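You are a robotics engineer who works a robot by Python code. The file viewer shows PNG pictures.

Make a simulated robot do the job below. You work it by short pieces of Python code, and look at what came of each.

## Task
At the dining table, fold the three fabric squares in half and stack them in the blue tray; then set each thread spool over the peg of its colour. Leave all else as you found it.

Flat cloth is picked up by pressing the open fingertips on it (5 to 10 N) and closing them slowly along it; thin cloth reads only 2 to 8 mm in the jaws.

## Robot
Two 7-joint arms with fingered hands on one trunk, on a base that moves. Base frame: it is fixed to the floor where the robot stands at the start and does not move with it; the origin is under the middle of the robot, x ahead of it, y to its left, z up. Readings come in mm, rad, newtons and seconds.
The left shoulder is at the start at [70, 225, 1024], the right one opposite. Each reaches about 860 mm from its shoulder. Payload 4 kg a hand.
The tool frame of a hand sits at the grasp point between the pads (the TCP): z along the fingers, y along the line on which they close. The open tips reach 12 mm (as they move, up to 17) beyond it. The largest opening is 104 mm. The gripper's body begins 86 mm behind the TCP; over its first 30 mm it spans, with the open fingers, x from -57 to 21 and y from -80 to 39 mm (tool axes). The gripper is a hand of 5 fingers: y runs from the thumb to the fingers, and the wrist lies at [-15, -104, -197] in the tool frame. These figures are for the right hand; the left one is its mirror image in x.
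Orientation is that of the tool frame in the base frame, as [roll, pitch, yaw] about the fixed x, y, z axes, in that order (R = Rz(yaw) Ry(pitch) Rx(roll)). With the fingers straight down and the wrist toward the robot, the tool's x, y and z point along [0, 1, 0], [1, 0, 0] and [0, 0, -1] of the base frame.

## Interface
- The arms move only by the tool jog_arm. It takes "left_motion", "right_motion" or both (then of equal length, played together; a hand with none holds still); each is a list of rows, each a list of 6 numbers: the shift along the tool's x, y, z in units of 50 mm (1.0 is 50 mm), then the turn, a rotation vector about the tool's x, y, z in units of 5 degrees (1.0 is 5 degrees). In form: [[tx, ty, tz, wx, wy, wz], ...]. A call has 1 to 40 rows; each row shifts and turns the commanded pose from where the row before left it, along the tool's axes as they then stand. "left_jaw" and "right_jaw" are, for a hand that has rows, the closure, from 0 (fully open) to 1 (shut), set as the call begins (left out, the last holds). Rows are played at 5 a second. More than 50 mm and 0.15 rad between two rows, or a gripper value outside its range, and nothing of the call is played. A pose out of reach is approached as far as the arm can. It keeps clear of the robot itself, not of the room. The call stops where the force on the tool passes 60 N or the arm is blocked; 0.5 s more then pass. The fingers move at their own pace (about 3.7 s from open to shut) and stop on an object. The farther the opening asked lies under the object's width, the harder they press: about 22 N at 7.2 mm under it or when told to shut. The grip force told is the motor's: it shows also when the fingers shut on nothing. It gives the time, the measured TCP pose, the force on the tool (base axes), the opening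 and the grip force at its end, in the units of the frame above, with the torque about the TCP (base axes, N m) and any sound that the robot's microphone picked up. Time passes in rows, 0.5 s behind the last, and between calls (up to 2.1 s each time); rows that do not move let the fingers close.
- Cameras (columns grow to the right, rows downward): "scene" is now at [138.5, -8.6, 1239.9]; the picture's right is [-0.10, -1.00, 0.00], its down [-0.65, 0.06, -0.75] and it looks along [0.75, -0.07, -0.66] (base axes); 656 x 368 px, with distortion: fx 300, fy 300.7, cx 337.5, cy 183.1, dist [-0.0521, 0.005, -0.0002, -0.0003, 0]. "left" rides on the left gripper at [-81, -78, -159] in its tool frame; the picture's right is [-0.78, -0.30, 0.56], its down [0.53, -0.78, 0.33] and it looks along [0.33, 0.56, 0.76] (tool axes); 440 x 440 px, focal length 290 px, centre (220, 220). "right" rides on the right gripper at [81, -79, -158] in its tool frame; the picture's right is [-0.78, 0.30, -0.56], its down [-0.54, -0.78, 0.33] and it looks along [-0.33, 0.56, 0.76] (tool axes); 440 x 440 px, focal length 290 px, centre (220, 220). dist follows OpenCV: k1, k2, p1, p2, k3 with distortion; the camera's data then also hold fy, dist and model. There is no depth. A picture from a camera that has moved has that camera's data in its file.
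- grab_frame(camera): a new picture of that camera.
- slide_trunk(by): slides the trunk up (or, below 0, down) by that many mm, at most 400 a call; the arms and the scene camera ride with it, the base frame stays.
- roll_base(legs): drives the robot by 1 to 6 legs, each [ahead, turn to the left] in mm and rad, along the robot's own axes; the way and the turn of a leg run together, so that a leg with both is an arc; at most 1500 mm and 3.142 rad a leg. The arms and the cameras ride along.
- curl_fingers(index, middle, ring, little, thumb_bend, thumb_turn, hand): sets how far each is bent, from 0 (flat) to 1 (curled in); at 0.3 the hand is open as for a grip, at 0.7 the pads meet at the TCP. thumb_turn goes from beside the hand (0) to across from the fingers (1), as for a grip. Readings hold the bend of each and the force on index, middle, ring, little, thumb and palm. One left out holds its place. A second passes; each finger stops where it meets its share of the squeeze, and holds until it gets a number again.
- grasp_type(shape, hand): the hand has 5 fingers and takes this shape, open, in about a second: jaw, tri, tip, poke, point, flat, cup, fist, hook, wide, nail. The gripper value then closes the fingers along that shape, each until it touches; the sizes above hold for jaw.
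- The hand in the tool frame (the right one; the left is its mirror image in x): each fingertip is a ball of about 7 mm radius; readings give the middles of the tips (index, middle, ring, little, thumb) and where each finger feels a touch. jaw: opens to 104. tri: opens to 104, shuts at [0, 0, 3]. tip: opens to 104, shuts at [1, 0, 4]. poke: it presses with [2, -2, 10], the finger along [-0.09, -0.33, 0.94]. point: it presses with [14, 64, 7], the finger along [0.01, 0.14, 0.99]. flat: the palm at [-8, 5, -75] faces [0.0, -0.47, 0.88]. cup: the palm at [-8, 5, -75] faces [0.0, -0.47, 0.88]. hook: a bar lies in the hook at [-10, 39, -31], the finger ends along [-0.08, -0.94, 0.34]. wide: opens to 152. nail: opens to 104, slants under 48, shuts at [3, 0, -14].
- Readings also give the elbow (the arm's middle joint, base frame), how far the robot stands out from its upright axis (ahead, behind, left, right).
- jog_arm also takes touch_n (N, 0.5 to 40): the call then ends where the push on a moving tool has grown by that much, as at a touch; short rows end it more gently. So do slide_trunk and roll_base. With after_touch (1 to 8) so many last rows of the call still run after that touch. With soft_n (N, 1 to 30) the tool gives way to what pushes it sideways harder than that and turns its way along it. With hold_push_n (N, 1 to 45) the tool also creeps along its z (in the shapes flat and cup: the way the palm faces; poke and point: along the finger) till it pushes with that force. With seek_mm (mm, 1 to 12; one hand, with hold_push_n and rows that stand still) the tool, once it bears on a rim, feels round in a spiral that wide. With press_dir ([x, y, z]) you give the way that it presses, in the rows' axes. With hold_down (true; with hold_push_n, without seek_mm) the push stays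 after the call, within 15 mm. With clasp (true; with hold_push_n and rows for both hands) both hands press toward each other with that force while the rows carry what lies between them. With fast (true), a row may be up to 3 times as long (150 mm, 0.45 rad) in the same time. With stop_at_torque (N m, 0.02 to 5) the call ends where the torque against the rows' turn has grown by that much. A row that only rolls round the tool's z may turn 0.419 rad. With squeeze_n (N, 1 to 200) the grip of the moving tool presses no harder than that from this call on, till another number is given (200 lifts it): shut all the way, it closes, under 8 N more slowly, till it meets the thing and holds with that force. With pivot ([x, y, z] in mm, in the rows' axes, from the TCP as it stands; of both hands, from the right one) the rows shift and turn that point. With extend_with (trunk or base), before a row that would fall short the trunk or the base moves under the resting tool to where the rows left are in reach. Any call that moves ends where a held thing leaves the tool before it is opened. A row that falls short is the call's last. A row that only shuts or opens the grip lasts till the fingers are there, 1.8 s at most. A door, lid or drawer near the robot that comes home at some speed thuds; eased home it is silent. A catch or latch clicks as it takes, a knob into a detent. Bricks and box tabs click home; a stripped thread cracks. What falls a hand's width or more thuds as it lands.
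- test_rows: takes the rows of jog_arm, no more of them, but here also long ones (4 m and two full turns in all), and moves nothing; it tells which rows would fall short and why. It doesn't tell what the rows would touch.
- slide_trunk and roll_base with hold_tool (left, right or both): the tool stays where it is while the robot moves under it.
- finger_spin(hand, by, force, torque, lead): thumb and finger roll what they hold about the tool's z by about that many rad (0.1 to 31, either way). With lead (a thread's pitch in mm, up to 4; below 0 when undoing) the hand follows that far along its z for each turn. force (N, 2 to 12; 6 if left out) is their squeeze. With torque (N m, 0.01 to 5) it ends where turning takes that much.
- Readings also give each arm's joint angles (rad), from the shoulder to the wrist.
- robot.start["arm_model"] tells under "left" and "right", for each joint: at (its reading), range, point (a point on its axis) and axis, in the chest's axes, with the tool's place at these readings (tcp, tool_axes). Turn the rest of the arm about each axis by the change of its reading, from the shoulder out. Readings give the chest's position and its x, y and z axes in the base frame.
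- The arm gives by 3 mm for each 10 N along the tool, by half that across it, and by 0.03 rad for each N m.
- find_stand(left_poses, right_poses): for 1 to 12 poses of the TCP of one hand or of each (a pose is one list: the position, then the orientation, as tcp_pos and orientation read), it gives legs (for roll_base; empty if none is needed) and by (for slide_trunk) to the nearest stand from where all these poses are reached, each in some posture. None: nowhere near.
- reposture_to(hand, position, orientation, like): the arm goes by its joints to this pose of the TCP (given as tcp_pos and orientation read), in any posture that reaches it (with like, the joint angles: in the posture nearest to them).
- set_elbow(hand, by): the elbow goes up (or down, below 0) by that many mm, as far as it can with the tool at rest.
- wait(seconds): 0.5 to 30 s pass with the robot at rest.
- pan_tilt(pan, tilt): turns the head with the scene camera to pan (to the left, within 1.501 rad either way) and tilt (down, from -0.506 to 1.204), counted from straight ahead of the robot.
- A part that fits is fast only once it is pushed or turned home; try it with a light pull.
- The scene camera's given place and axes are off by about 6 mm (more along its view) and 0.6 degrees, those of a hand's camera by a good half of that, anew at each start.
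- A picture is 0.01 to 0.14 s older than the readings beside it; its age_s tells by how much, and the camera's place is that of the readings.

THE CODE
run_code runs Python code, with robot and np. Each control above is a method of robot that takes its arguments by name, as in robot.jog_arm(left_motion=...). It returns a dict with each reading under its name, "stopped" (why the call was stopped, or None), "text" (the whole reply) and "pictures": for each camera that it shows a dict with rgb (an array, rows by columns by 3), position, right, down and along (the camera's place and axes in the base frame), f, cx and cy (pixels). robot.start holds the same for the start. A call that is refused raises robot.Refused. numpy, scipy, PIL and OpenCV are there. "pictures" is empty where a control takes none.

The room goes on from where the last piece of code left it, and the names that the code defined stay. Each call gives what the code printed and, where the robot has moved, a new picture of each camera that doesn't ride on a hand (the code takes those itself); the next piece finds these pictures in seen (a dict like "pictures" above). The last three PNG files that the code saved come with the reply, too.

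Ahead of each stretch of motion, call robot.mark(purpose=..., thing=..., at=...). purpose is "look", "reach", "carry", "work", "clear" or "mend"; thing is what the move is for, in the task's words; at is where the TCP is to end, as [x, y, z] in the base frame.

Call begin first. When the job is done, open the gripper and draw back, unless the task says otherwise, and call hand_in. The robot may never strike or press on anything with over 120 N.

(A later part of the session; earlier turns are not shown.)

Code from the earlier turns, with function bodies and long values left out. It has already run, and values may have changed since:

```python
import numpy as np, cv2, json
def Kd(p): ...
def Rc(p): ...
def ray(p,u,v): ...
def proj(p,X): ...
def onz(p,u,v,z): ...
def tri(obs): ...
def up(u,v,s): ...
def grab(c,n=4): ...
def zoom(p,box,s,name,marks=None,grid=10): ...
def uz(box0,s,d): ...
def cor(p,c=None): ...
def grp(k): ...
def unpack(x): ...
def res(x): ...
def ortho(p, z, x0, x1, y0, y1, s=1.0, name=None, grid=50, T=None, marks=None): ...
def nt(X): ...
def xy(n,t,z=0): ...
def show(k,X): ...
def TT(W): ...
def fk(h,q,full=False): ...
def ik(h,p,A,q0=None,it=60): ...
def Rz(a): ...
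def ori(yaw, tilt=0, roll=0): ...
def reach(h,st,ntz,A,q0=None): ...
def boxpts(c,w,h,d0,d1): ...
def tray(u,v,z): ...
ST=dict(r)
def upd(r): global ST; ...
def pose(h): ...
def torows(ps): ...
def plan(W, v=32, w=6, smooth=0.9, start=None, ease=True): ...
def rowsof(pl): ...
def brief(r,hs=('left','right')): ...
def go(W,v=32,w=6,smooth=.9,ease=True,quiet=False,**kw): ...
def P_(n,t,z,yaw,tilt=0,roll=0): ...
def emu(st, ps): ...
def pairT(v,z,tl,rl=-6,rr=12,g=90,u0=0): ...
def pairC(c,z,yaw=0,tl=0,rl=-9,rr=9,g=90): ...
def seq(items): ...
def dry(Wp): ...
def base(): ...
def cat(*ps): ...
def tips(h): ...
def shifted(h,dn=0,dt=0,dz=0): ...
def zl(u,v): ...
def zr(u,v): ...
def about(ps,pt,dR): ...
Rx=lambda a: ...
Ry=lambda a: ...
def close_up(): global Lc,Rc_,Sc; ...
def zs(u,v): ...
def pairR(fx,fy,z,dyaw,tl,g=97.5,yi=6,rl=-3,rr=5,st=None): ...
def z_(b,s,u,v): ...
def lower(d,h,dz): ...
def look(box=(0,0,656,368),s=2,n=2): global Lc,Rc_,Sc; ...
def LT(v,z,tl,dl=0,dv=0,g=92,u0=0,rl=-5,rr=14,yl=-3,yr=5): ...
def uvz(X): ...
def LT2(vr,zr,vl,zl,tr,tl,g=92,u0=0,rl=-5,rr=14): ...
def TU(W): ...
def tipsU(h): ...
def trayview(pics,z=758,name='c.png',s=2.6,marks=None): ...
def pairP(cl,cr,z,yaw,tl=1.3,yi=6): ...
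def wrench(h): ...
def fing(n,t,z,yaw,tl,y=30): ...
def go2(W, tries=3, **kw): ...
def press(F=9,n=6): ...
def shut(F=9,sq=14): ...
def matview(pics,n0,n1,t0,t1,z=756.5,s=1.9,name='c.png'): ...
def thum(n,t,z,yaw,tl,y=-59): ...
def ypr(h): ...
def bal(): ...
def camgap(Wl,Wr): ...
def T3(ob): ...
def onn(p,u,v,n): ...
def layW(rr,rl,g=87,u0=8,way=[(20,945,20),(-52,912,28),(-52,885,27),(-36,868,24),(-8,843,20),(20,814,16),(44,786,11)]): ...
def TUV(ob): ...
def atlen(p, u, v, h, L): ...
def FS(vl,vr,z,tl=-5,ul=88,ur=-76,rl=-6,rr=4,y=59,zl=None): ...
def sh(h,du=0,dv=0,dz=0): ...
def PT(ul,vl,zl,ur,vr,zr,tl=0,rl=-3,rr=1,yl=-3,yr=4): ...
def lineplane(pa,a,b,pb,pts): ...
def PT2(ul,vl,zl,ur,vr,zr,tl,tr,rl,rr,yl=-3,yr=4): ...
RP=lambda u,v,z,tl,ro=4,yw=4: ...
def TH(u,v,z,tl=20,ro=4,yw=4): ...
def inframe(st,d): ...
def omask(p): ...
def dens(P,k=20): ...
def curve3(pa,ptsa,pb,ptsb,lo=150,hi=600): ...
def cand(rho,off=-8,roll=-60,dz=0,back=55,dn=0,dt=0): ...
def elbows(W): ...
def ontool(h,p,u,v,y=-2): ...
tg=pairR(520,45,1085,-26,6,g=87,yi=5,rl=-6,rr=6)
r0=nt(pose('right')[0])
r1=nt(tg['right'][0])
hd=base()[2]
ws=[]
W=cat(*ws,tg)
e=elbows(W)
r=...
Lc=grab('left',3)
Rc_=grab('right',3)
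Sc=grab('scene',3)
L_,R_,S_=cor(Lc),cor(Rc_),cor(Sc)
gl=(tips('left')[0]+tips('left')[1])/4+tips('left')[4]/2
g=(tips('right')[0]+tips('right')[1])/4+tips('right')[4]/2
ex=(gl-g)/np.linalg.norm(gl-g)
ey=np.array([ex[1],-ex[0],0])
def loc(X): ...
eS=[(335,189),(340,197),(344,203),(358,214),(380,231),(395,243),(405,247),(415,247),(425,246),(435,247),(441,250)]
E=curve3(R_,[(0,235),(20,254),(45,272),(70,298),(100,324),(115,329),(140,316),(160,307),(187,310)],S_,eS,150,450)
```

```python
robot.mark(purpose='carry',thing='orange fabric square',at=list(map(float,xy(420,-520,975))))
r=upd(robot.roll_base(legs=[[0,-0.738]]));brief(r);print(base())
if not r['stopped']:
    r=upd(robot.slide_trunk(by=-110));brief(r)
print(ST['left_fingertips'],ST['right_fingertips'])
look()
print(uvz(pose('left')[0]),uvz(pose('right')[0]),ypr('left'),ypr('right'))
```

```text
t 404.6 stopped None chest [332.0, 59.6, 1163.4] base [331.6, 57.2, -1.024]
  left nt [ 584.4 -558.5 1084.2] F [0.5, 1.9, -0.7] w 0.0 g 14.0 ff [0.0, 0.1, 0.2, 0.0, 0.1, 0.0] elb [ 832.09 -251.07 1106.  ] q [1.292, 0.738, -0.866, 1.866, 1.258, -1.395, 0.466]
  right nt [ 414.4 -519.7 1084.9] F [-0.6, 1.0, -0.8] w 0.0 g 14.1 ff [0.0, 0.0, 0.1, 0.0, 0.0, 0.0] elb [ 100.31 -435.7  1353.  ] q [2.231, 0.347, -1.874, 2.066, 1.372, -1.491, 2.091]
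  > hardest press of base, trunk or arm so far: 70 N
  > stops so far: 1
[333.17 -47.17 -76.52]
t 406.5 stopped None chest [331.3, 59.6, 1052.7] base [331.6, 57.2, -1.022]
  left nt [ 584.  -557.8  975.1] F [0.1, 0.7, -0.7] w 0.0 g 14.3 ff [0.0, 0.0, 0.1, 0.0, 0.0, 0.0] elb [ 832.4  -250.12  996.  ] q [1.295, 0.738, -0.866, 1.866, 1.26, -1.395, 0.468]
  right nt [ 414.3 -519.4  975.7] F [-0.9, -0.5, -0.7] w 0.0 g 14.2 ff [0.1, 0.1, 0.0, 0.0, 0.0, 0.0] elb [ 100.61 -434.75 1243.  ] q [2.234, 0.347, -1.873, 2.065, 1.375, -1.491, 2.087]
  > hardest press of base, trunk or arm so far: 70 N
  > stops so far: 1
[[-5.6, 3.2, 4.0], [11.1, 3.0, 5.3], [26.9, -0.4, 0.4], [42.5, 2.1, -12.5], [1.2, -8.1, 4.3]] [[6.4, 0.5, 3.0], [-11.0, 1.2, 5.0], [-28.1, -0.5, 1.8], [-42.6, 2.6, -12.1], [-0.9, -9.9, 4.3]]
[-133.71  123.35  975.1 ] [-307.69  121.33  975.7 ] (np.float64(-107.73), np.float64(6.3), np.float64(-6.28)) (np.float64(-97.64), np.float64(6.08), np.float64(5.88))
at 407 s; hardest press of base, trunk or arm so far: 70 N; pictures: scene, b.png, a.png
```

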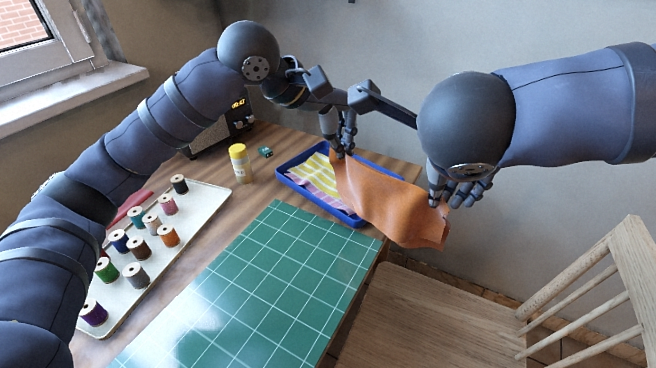

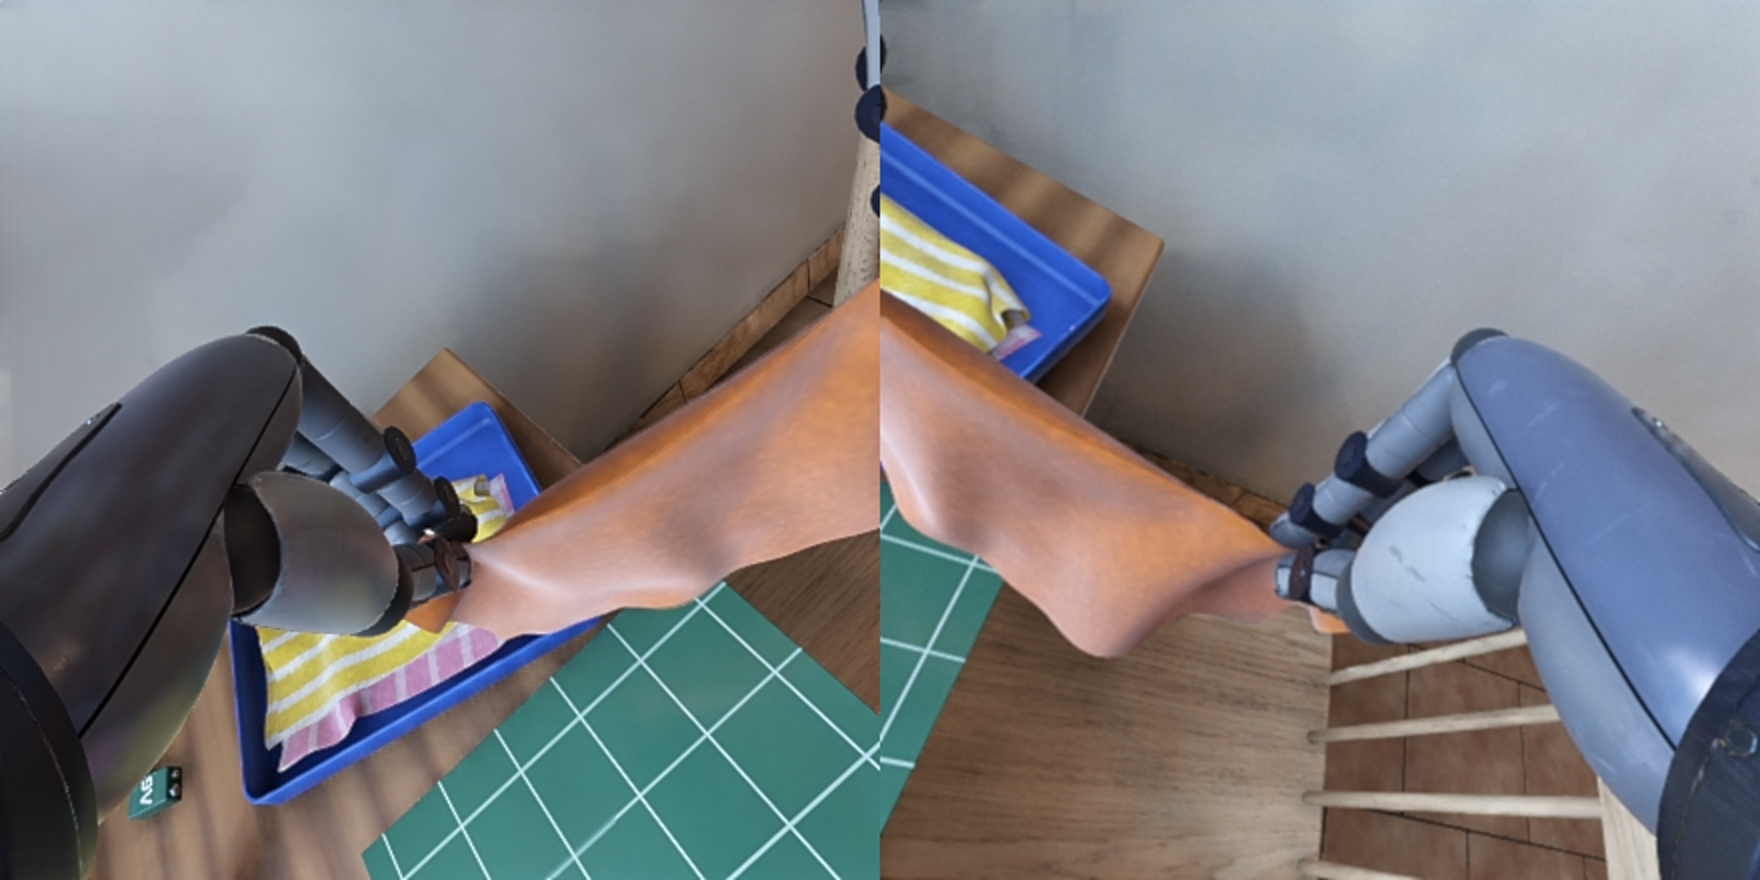

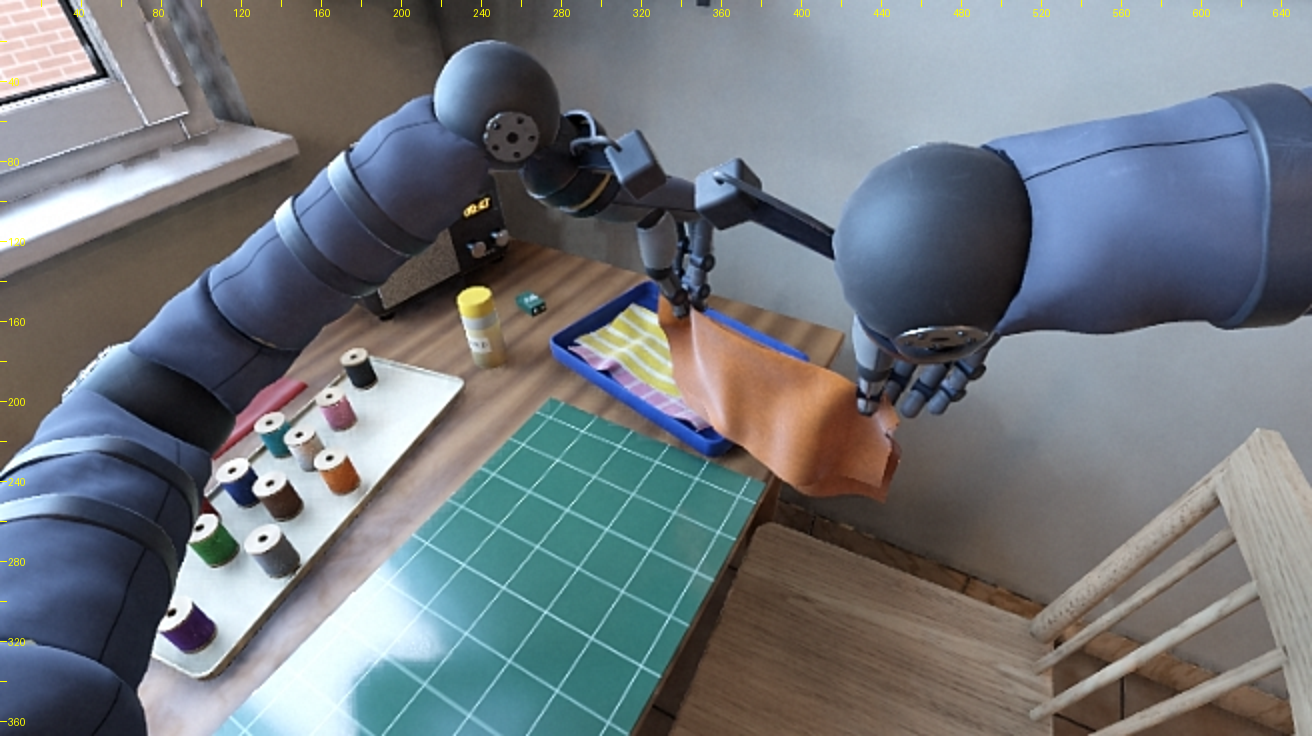

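```python
h1=PT2(10,104,960,-165,102,960,6,6,-6,6,-4,5)
h2=PT2(94,78,915,-82,78,915,6,6,-6,6,-4,5)
h3=PT2(94,42,862,-82,42,862,9,9,-6,6,-4,5)
h4=PT2(94,0,822,-82,0,822,18,16,-6,6,-4,5)
h5=PT2(94,-38,797,-82,-38,797,28,24,-6,6,-4,5)
for h in(h2,h3,h4,h5):print(camgap(h['left'],h['right']))
r=dry(cat(h1,h2,h3,h4,h5));e=elbows(cat(h1,h2,h3,h4,h5))
W=cat(h1,h2);r=dry(W)
if 'every row' in r['text'] and elbows(W)>890:
    robot.mark(purpose='carry',thing='orange fabric square',at=list(map(float,h2['right'][0])))
    r=go(W,v=[20,16],smooth=1.6);print(ST['left_fingertips'],ST['right_fingertips'])
    look(box=(250,90,450,250),s=5)
```

```text
(np.float64(63.4), array([ 61.2, -16.5,   1.1]))
(np.float64(64.7), array([ 62.5, -16.7,   1.1]))
(np.float64(67.9), array([ 66.7, -12.7,  -3.1]))
(np.float64(71.7), array([ 70.4, -10. ,  -8.7]))
    ['every row is in reach']
   left elbow lowest [ 752. -311.  935.    0.] end [ 752. -311.  935.    0.] q [ 1.12  0.41 -0.6   0.55  1.66 -0.8  -1.01]
   right elbow lowest [ 326. -435. 1057.    0.] end [ 326. -435. 1057.    0.] q [ 1.63 -0.35 -2.28  0.79  0.96 -1.11  1.96]
    ['every row is in reach']
   left elbow lowest [ 834. -249.  993.    0.] end [ 829. -256.  994.    0.] q [ 1.29  0.73 -0.81  1.07  1.43 -1.26 -0.33]
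   right elbow lowest [ 306. -430. 1152.    0.] end [ 306. -430. 1152.    0.] q [ 1.92 -0.28 -1.94  1.05  1.33 -1.35  1.8 ]
t 410.7 stopped None chest [331.6, 59.3, 1053.9] base [331.6, 57.2, -1.022]
  left nt [ 795.1 -655.3  914.8] F [-0.4, 0.6, -2.5] w 0.0 g 14.7 ff [0.0, 0.0, 0.0, 0.1, 0.0, 0.0] elb [ 827.4  -255.86  994.  ] q [1.285, 0.71, -0.801, 1.061, 1.419, -1.265, -0.335]
  right nt [ 624.  -614.   913.8] F [0.7, 0.2, -0.7] w 0.0 g 14.0 ff [0.0, 0.1, 0.1, 0.1, 0.0, 0.1] elb [ 297.47 -449.8  1096.  ] q [1.707, -0.227, -1.625, 1.054, 0.972, -1.539, 1.707]
  > left joints allow a turn about the tool's z of: [0.524, -2.269]
  > right joints allow a turn about the tool's z of: [0.175, -2.269]
  > hardest press of base, trunk or arm so far: 70 N
  > stops so far: 1
[[-5.6, 3.2, 4.0], [11.1, 3.0, 5.3], [26.9, -0.4, 0.4], [42.5, 2.1, -12.5], [1.2, -8.1, 4.3]] [[6.4, 0.5, 3.0], [-11.0, 1.2, 5.0], [-28.1, -0.5, 1.8], [-42.6, 2.6, -12.1], [-0.9, -9.9, 4.3]]
at 411 s; hardest press of base, trunk or arm so far: 70 N; pictures: scene, b.png, a.png
```

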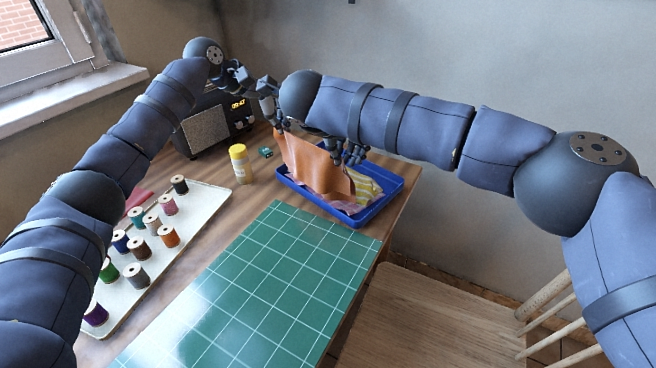

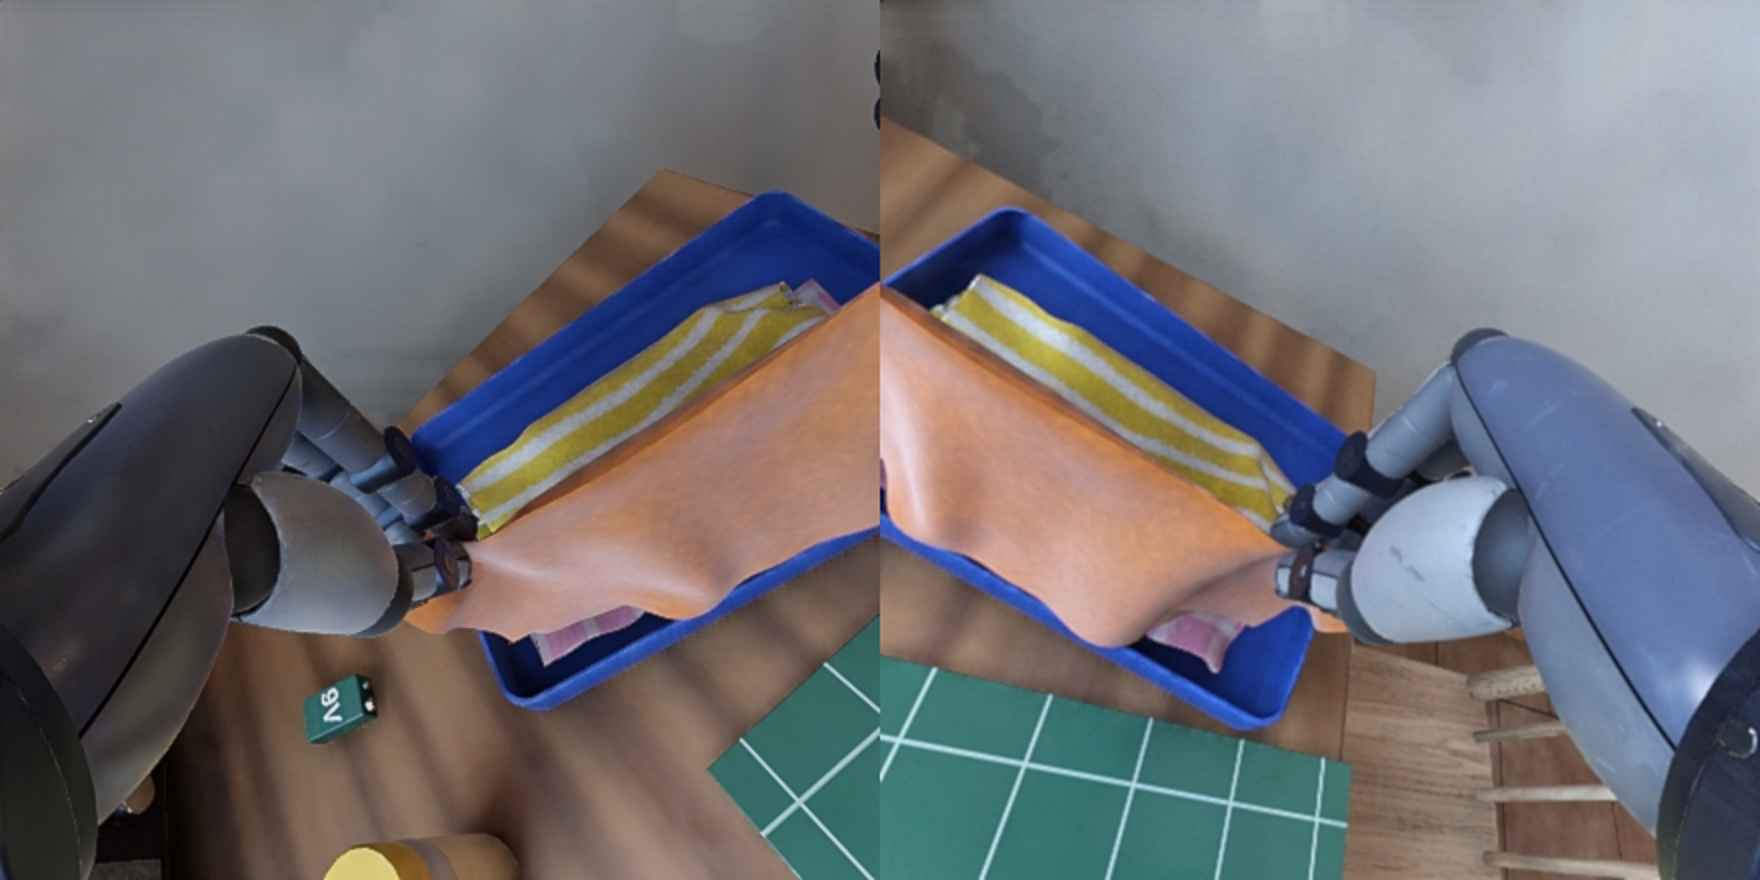

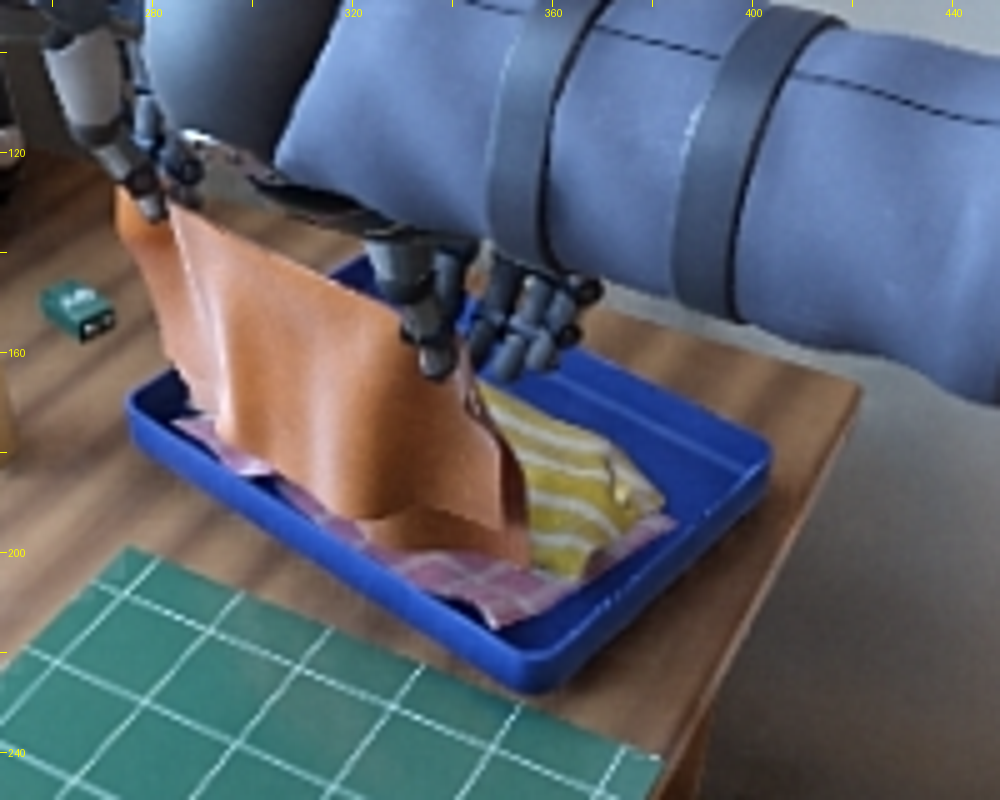

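```python
h3a=PT2(94,70,893,-82,72,893,7,7,-6,6,-4,5)
h3=PT2(94,42,864,-82,44,864,9,9,-6,6,-4,5)
W=cat(h3a,h3);r=dry(W)
if 'every row' in r['text'] and elbows(W)>890:
    robot.mark(purpose='carry',thing='orange fabric square',at=list(map(float,h3['right'][0])))
    r=go(W,v=9,smooth=1.0);print(ST['left_fingertips'],ST['right_fingertips'])
    look(box=(260,110,420,240),s=7)
    trayview([Lc,Rc_],770,'c.png',3)
```

```text
['every row is in reach']
   left elbow lowest [ 809. -274.  973.    0.] end [ 809. -274.  973.    0.] q [ 1.22  0.63 -0.8   0.94  1.42 -1.13 -0.44]
   right elbow lowest [ 296. -454. 1068.    0.] end [ 296. -454. 1068.    0.] q [ 1.63 -0.22 -1.71  1.    0.88 -1.44  1.73]
t 414.1 stopped None chest [331.7, 59.3, 1053.8] base [331.6, 57.2, -1.022]
  left nt [ 786.  -690.5  863.9] F [0.3, 1.2, -1.3] w 0.0 g 13.9 ff [0.0, 0.1, 0.0, 0.0, 0.0, 0.0] elb [ 805.15 -276.02  974.  ] q [1.229, 0.614, -0.791, 0.916, 1.41, -1.134, -0.443]
  right nt [ 615.1 -647.3  863.9] F [0.9, 0.9, -0.8] w 0.0 g 13.5 ff [0.1, 0.1, 0.1, 0.0, 0.1, 0.1] elb [ 296.25 -453.61 1058.  ] q [1.588, -0.22, -1.649, 0.995, 0.822, -1.473, 1.695]
  > left joints allow a turn about the tool's z of: [0.349, -2.094]
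  > right joints allow a turn about the tool's z of: [0.175, -2.094]
  > hardest press of base, trunk or arm so far: 70 N
  > stops so far: 1
[[-5.6, 3.2, 4.0], [11.1, 3.0, 5.3], [26.9, -0.4, 0.4], [42.5, 2.1, -12.5], [1.2, -8.1, 4.3]] [[6.4, 0.5, 3.0], [-11.0, 1.2, 5.0], [-28.1, -0.5, 1.8], [-42.6, 2.6, -12.1], [-0.9, -9.9, 4.3]]
at 414 s; hardest press of base, trunk or arm so far: 70 N; pictures: scene, b.png, a.png, c.png
```

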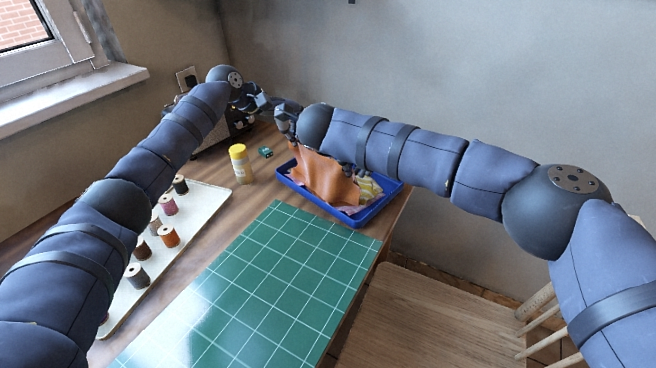

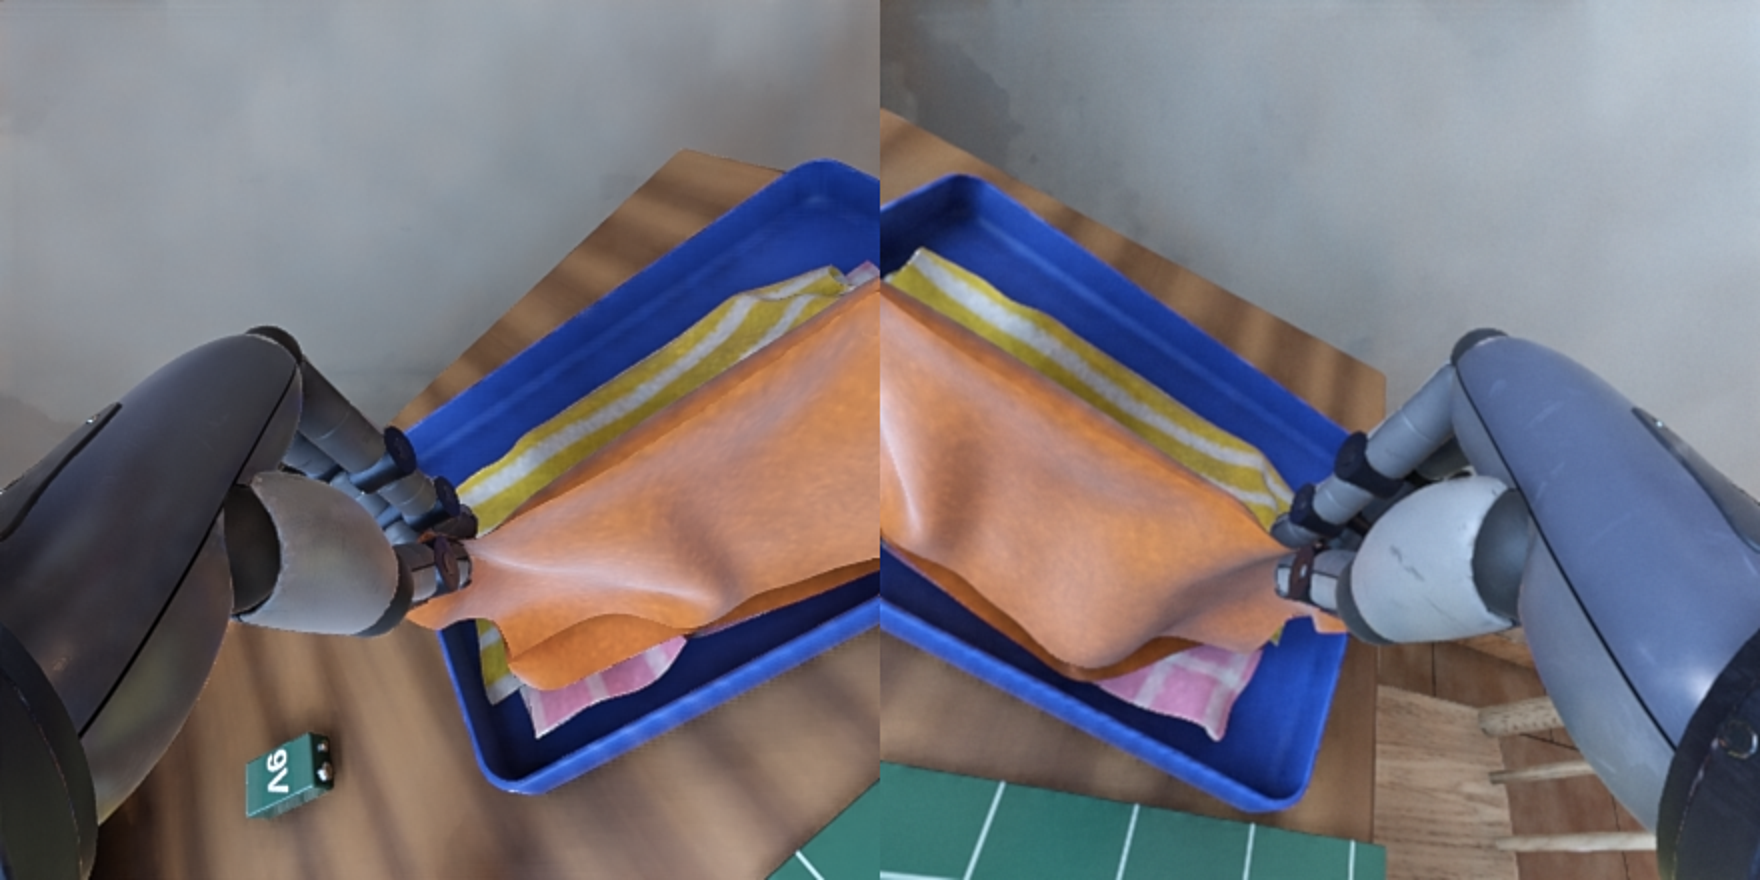

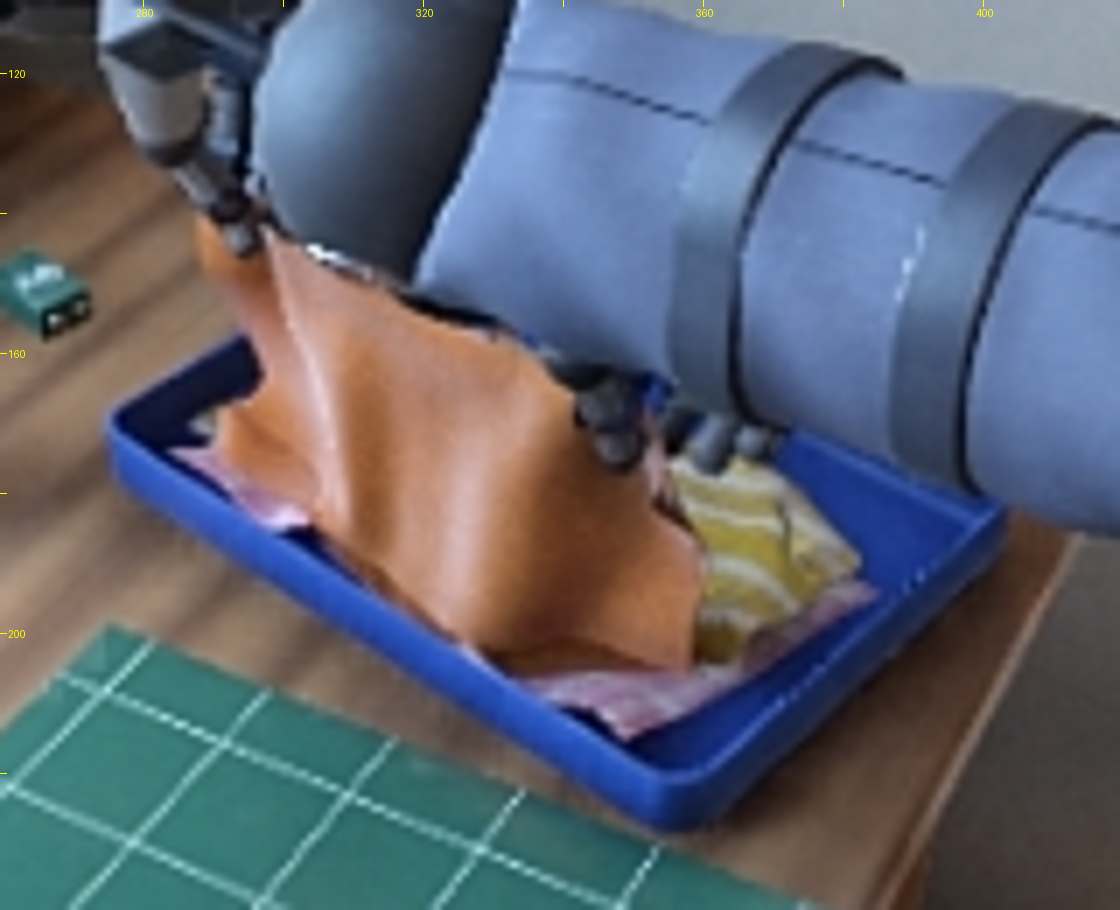

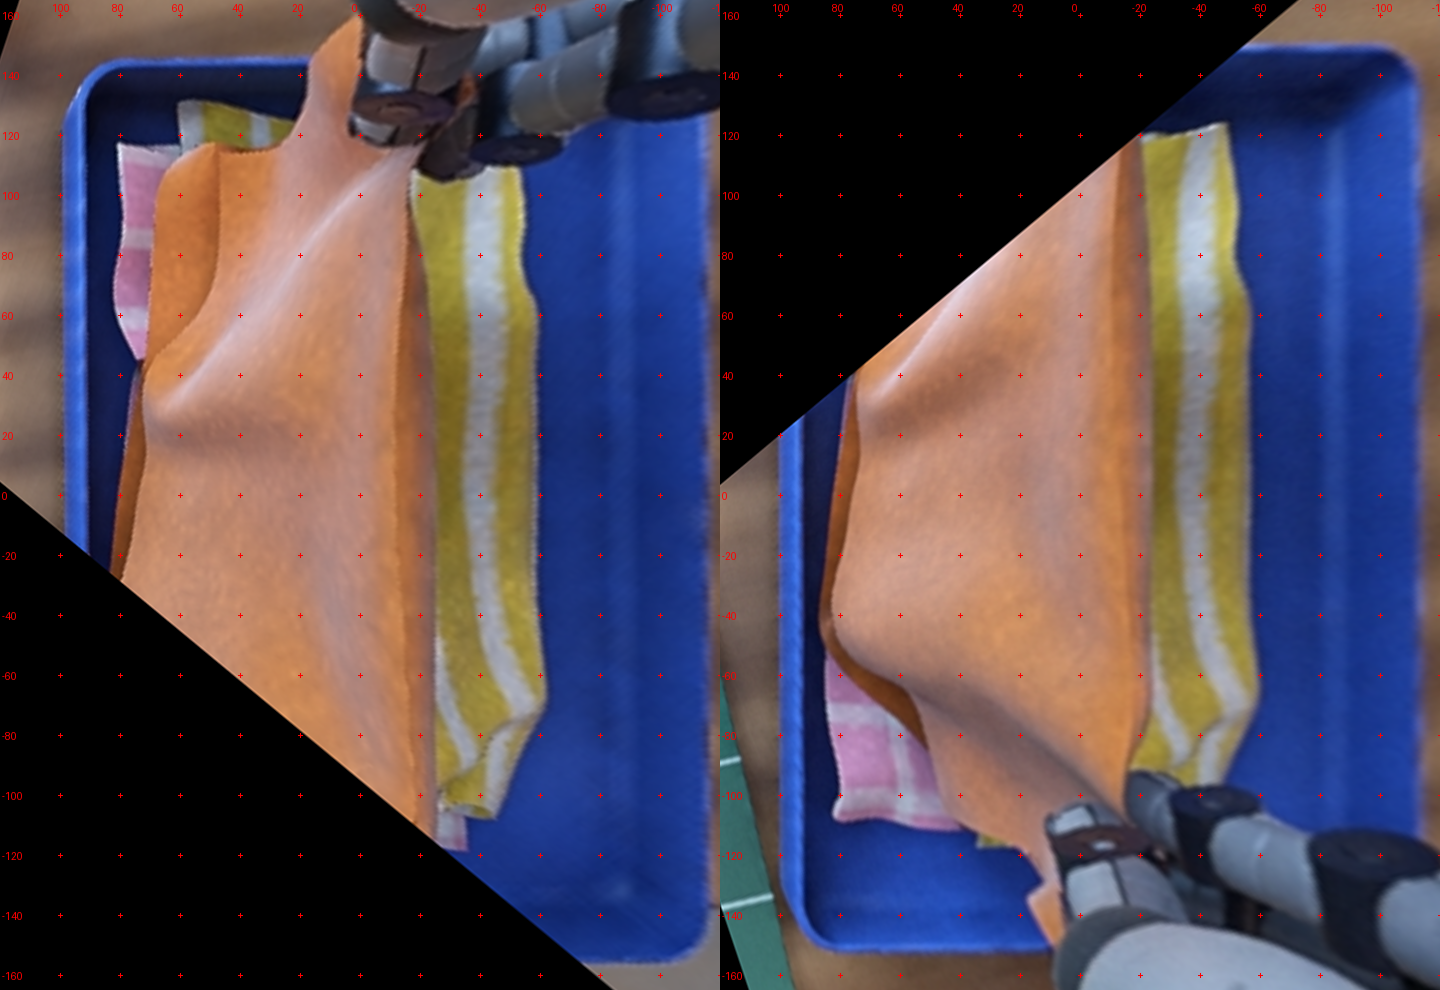

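```python
h4=PT2(95,-4,826,-83,-6,826,19,17,-6,6,-4,5)
W=cat(h4);r=dry(W)
if 'every row' in r['text'] and elbows(W)>890:
    robot.mark(purpose='carry',thing='orange fabric square',at=list(map(float,h4['right'][0])))
    r=go(W,v=10,w=3,smooth=1.0);print(ST['left_fingertips'],ST['right_fingertips'])
    look(box=(260,110,420,240),s=7)
    trayview([Lc,Rc_],772,'c.png',3)
```

```text
['every row is in reach']
   left elbow lowest [ 782. -291.  948.    0.] end [ 782. -291.  948.    0.] q [ 1.15  0.52 -0.71  0.77  1.49 -0.92 -0.67]
   right elbow lowest [ 296. -454. 1034.    0.] end [ 296. -454. 1034.    0.] q [ 1.52 -0.23 -1.76  0.91  0.68 -1.34  1.74]
t 416.4 stopped None chest [331.6, 59.3, 1053.5] base [331.6, 57.2, -1.022]
  left nt [ 776.7 -734.9  826.3] F [0.3, 1.2, -0.3] w 0.0 g 13.8 ff [0.0, 0.1, 0.0, 0.0, 0.0, 0.0] elb [ 780.63 -290.18  949.  ] q [1.157, 0.515, -0.719, 0.752, 1.51, -0.918, -0.684]
  right nt [ 603.9 -695.7  826.5] F [1.9, 1.2, -0.4] w 0.0 g 14.4 ff [0.0, 0.0, 0.0, 0.0, 0.0, 0.1] elb [ 293.39 -452.69 1016.  ] q [1.459, -0.213, -1.649, 0.906, 0.557, -1.374, 1.688]
  > left joints allow a turn about the tool's z of: [0.175, -2.094]
  > right joints allow a turn about the tool's z of: [0.175, -1.396]
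  > hardest press of base, trunk or arm so far: 70 N
  > stops so far: 1
[[-5.6, 3.2, 4.0], [11.1, 3.0, 5.3], [26.9, -0.4, 0.4], [42.5, 2.1, -12.5], [1.5, -8.5, 2.9]] [[6.4, 0.5, 3.0], [-11.0, 1.2, 5.0], [-28.1, -0.5, 1.8], [-42.6, 2.6, -12.1], [-0.9, -9.9, 4.3]]
at 417 s; hardest press of base, trunk or arm so far: 70 N; pictures: scene, b.png, a.png, c.png
```

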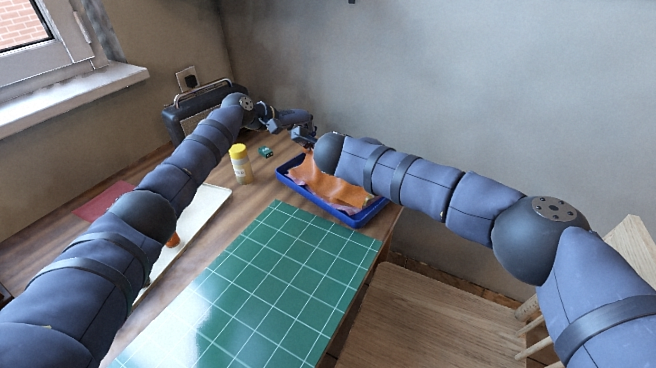

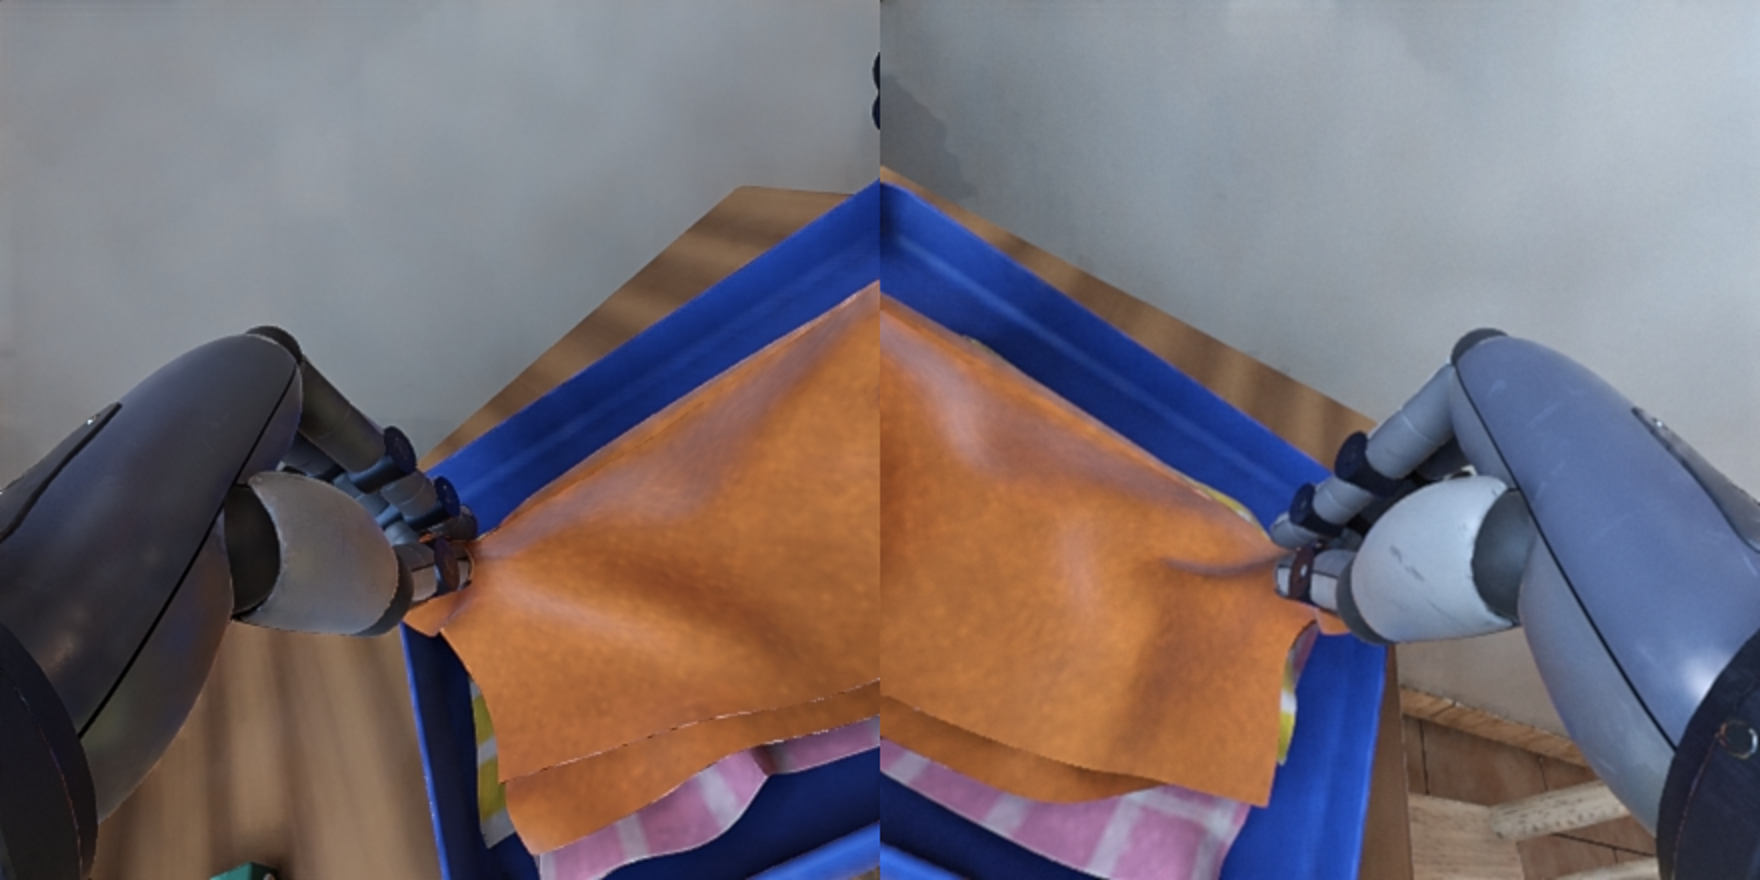

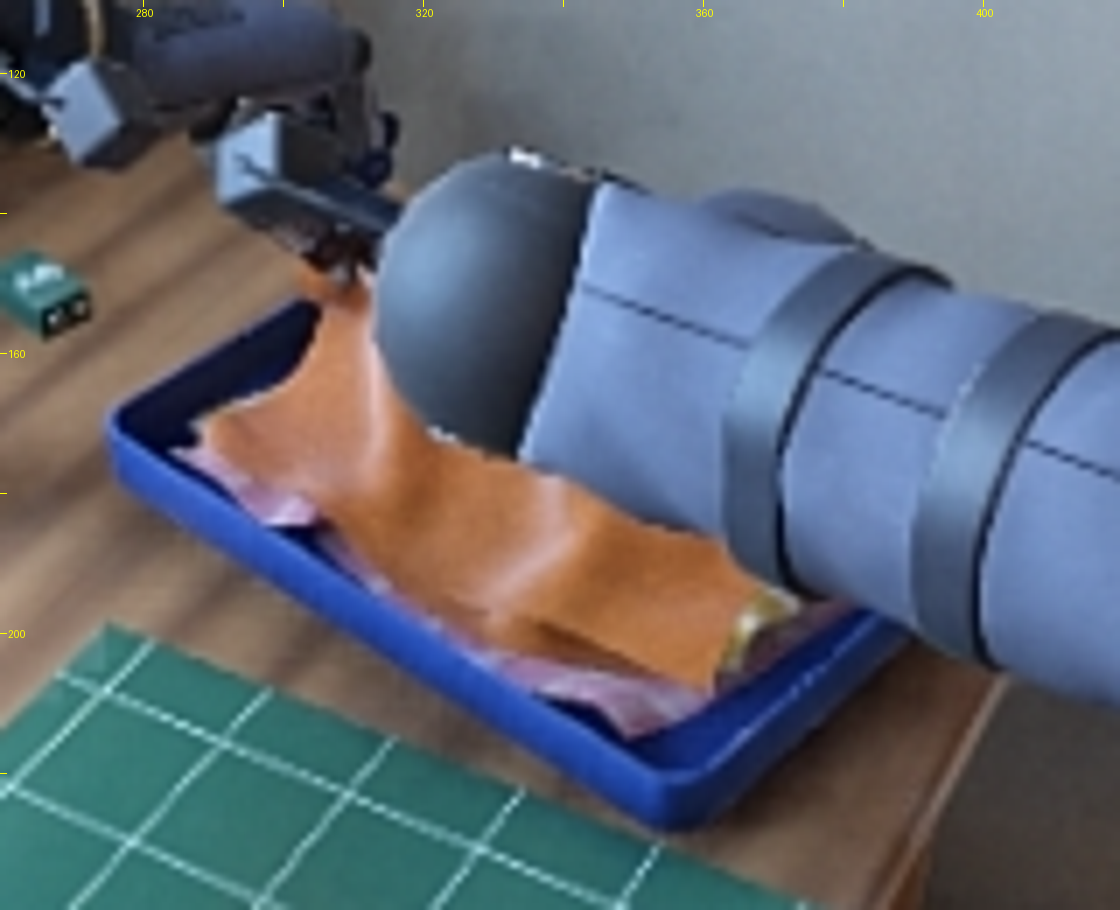

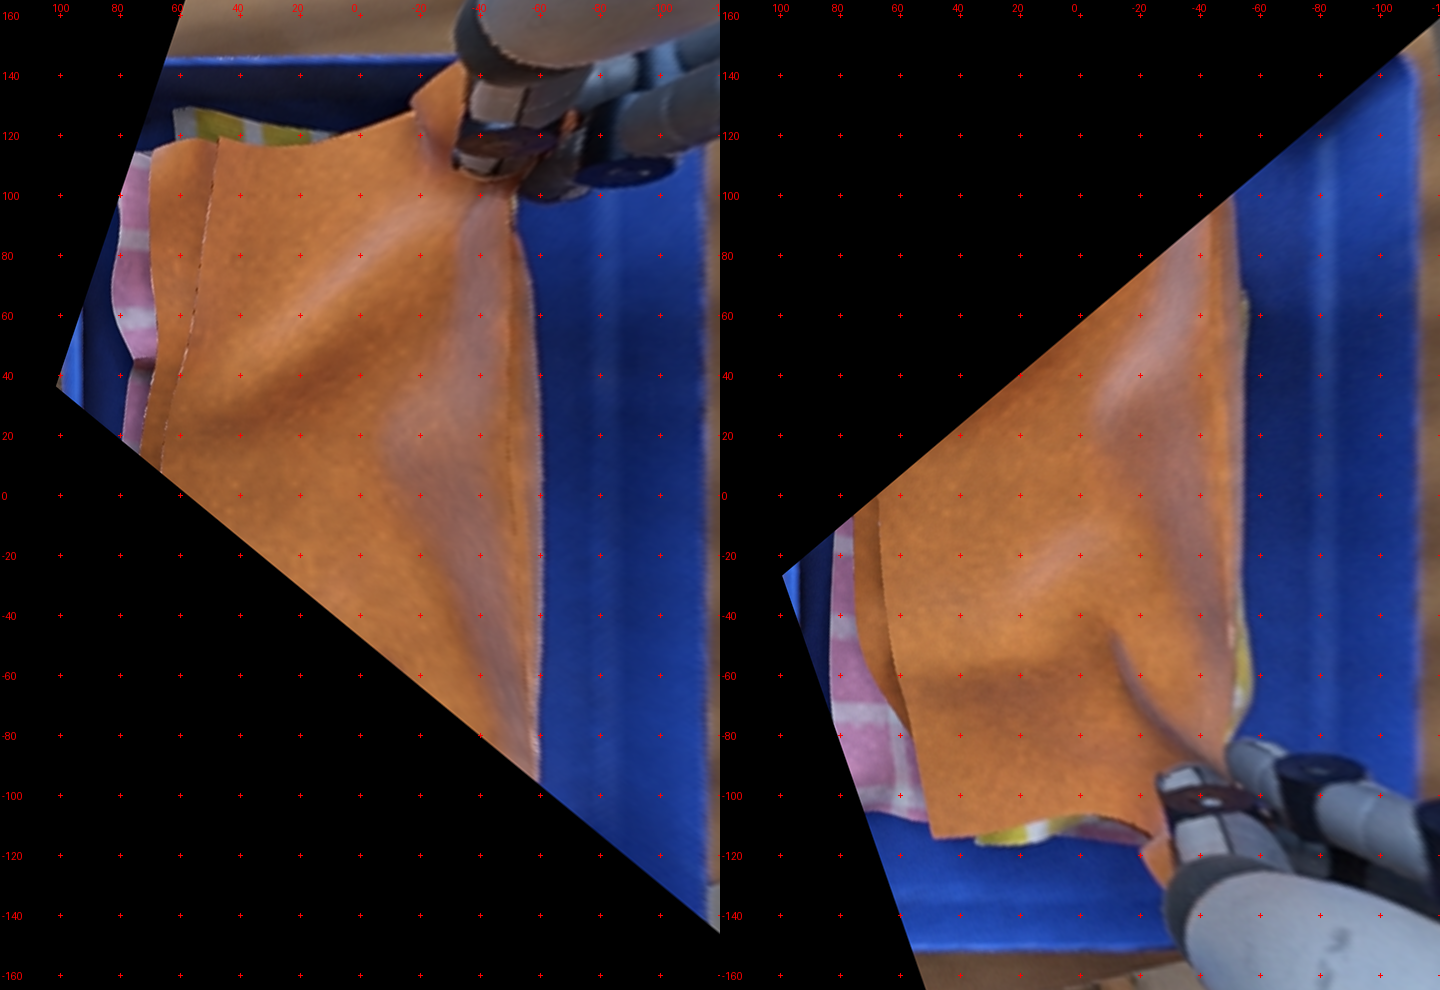

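```python
h5=PT2(96,-27,791,-84,-35,795,27,25,-5,5,-4,5)
W=cat(h5);r=dry(W)
if 'every row' in r['text'] and elbows(W)>890:
    robot.mark(purpose='carry',thing='orange fabric square',at=list(map(float,h5['right'][0])))
    r=go(W,v=9,w=3,smooth=1.0,touch_n=12);print(tipsU('left'),tipsU('right'))
    look(box=(260,110,420,240),s=7)
    trayview([Lc,Rc_],772,'c.png',3)
```

```text
['every row is in reach']
   left elbow lowest [ 761. -298.  926.    0.] end [ 761. -298.  926.    0.] q [ 1.08  0.45 -0.61  0.64  1.62 -0.79 -0.94]
   right elbow lowest [ 303. -444.  995.    0.] end [ 303. -444.  995.    0.] q [ 1.4  -0.26 -1.75  0.79  0.42 -1.3   1.76]
t 418.9 stopped None chest [331.5, 59.3, 1053.5] base [331.6, 57.2, -1.022]
  left nt [ 772.7 -757.5  790.4] F [-2.0, -0.5, -1.1] w 0.0 g 13.8 ff [0.0, 0.0, 0.0, 0.1, 0.0, 0.0] elb [ 758.59 -299.9   928.  ] q [1.093, 0.429, -0.607, 0.614, 1.613, -0.791, -0.955]
  right nt [ 595.4 -723.5  795. ] F [0.2, -0.1, 0.6] w 0.0 g 13.9 ff [0.0, 0.0, 0.0, 0.0, 0.1, 0.0] elb [ 301.49 -440.59  980.  ] q [1.34, -0.244, -1.628, 0.789, 0.309, -1.311, 1.703]
  > left joints allow a turn about the tool's z of: [0.175, -0.175]
  > right joints allow a turn about the tool's z of: [0.175, -1.222]
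  > hardest press of base, trunk or arm so far: 70 N
  > stops so far: 1
[[ 90.   -31.24 788.71]
 [106.42 -33.43 786.2 ]
 [122.86 -29.92 787.82]
 [139.66 -28.11 799.24]
 [ 96.74 -21.79 783.02]] [[ -77.41  -36.06  793.  ]
 [ -94.32  -39.64  790.11]
 [-111.76  -38.9   790.94]
 [-127.57  -37.82  803.68]
 [ -85.29  -28.07  786.9 ]]
at 419 s; hardest press of base, trunk or arm so far: 70 N; pictures: scene, b.png, a.png, c.png
```

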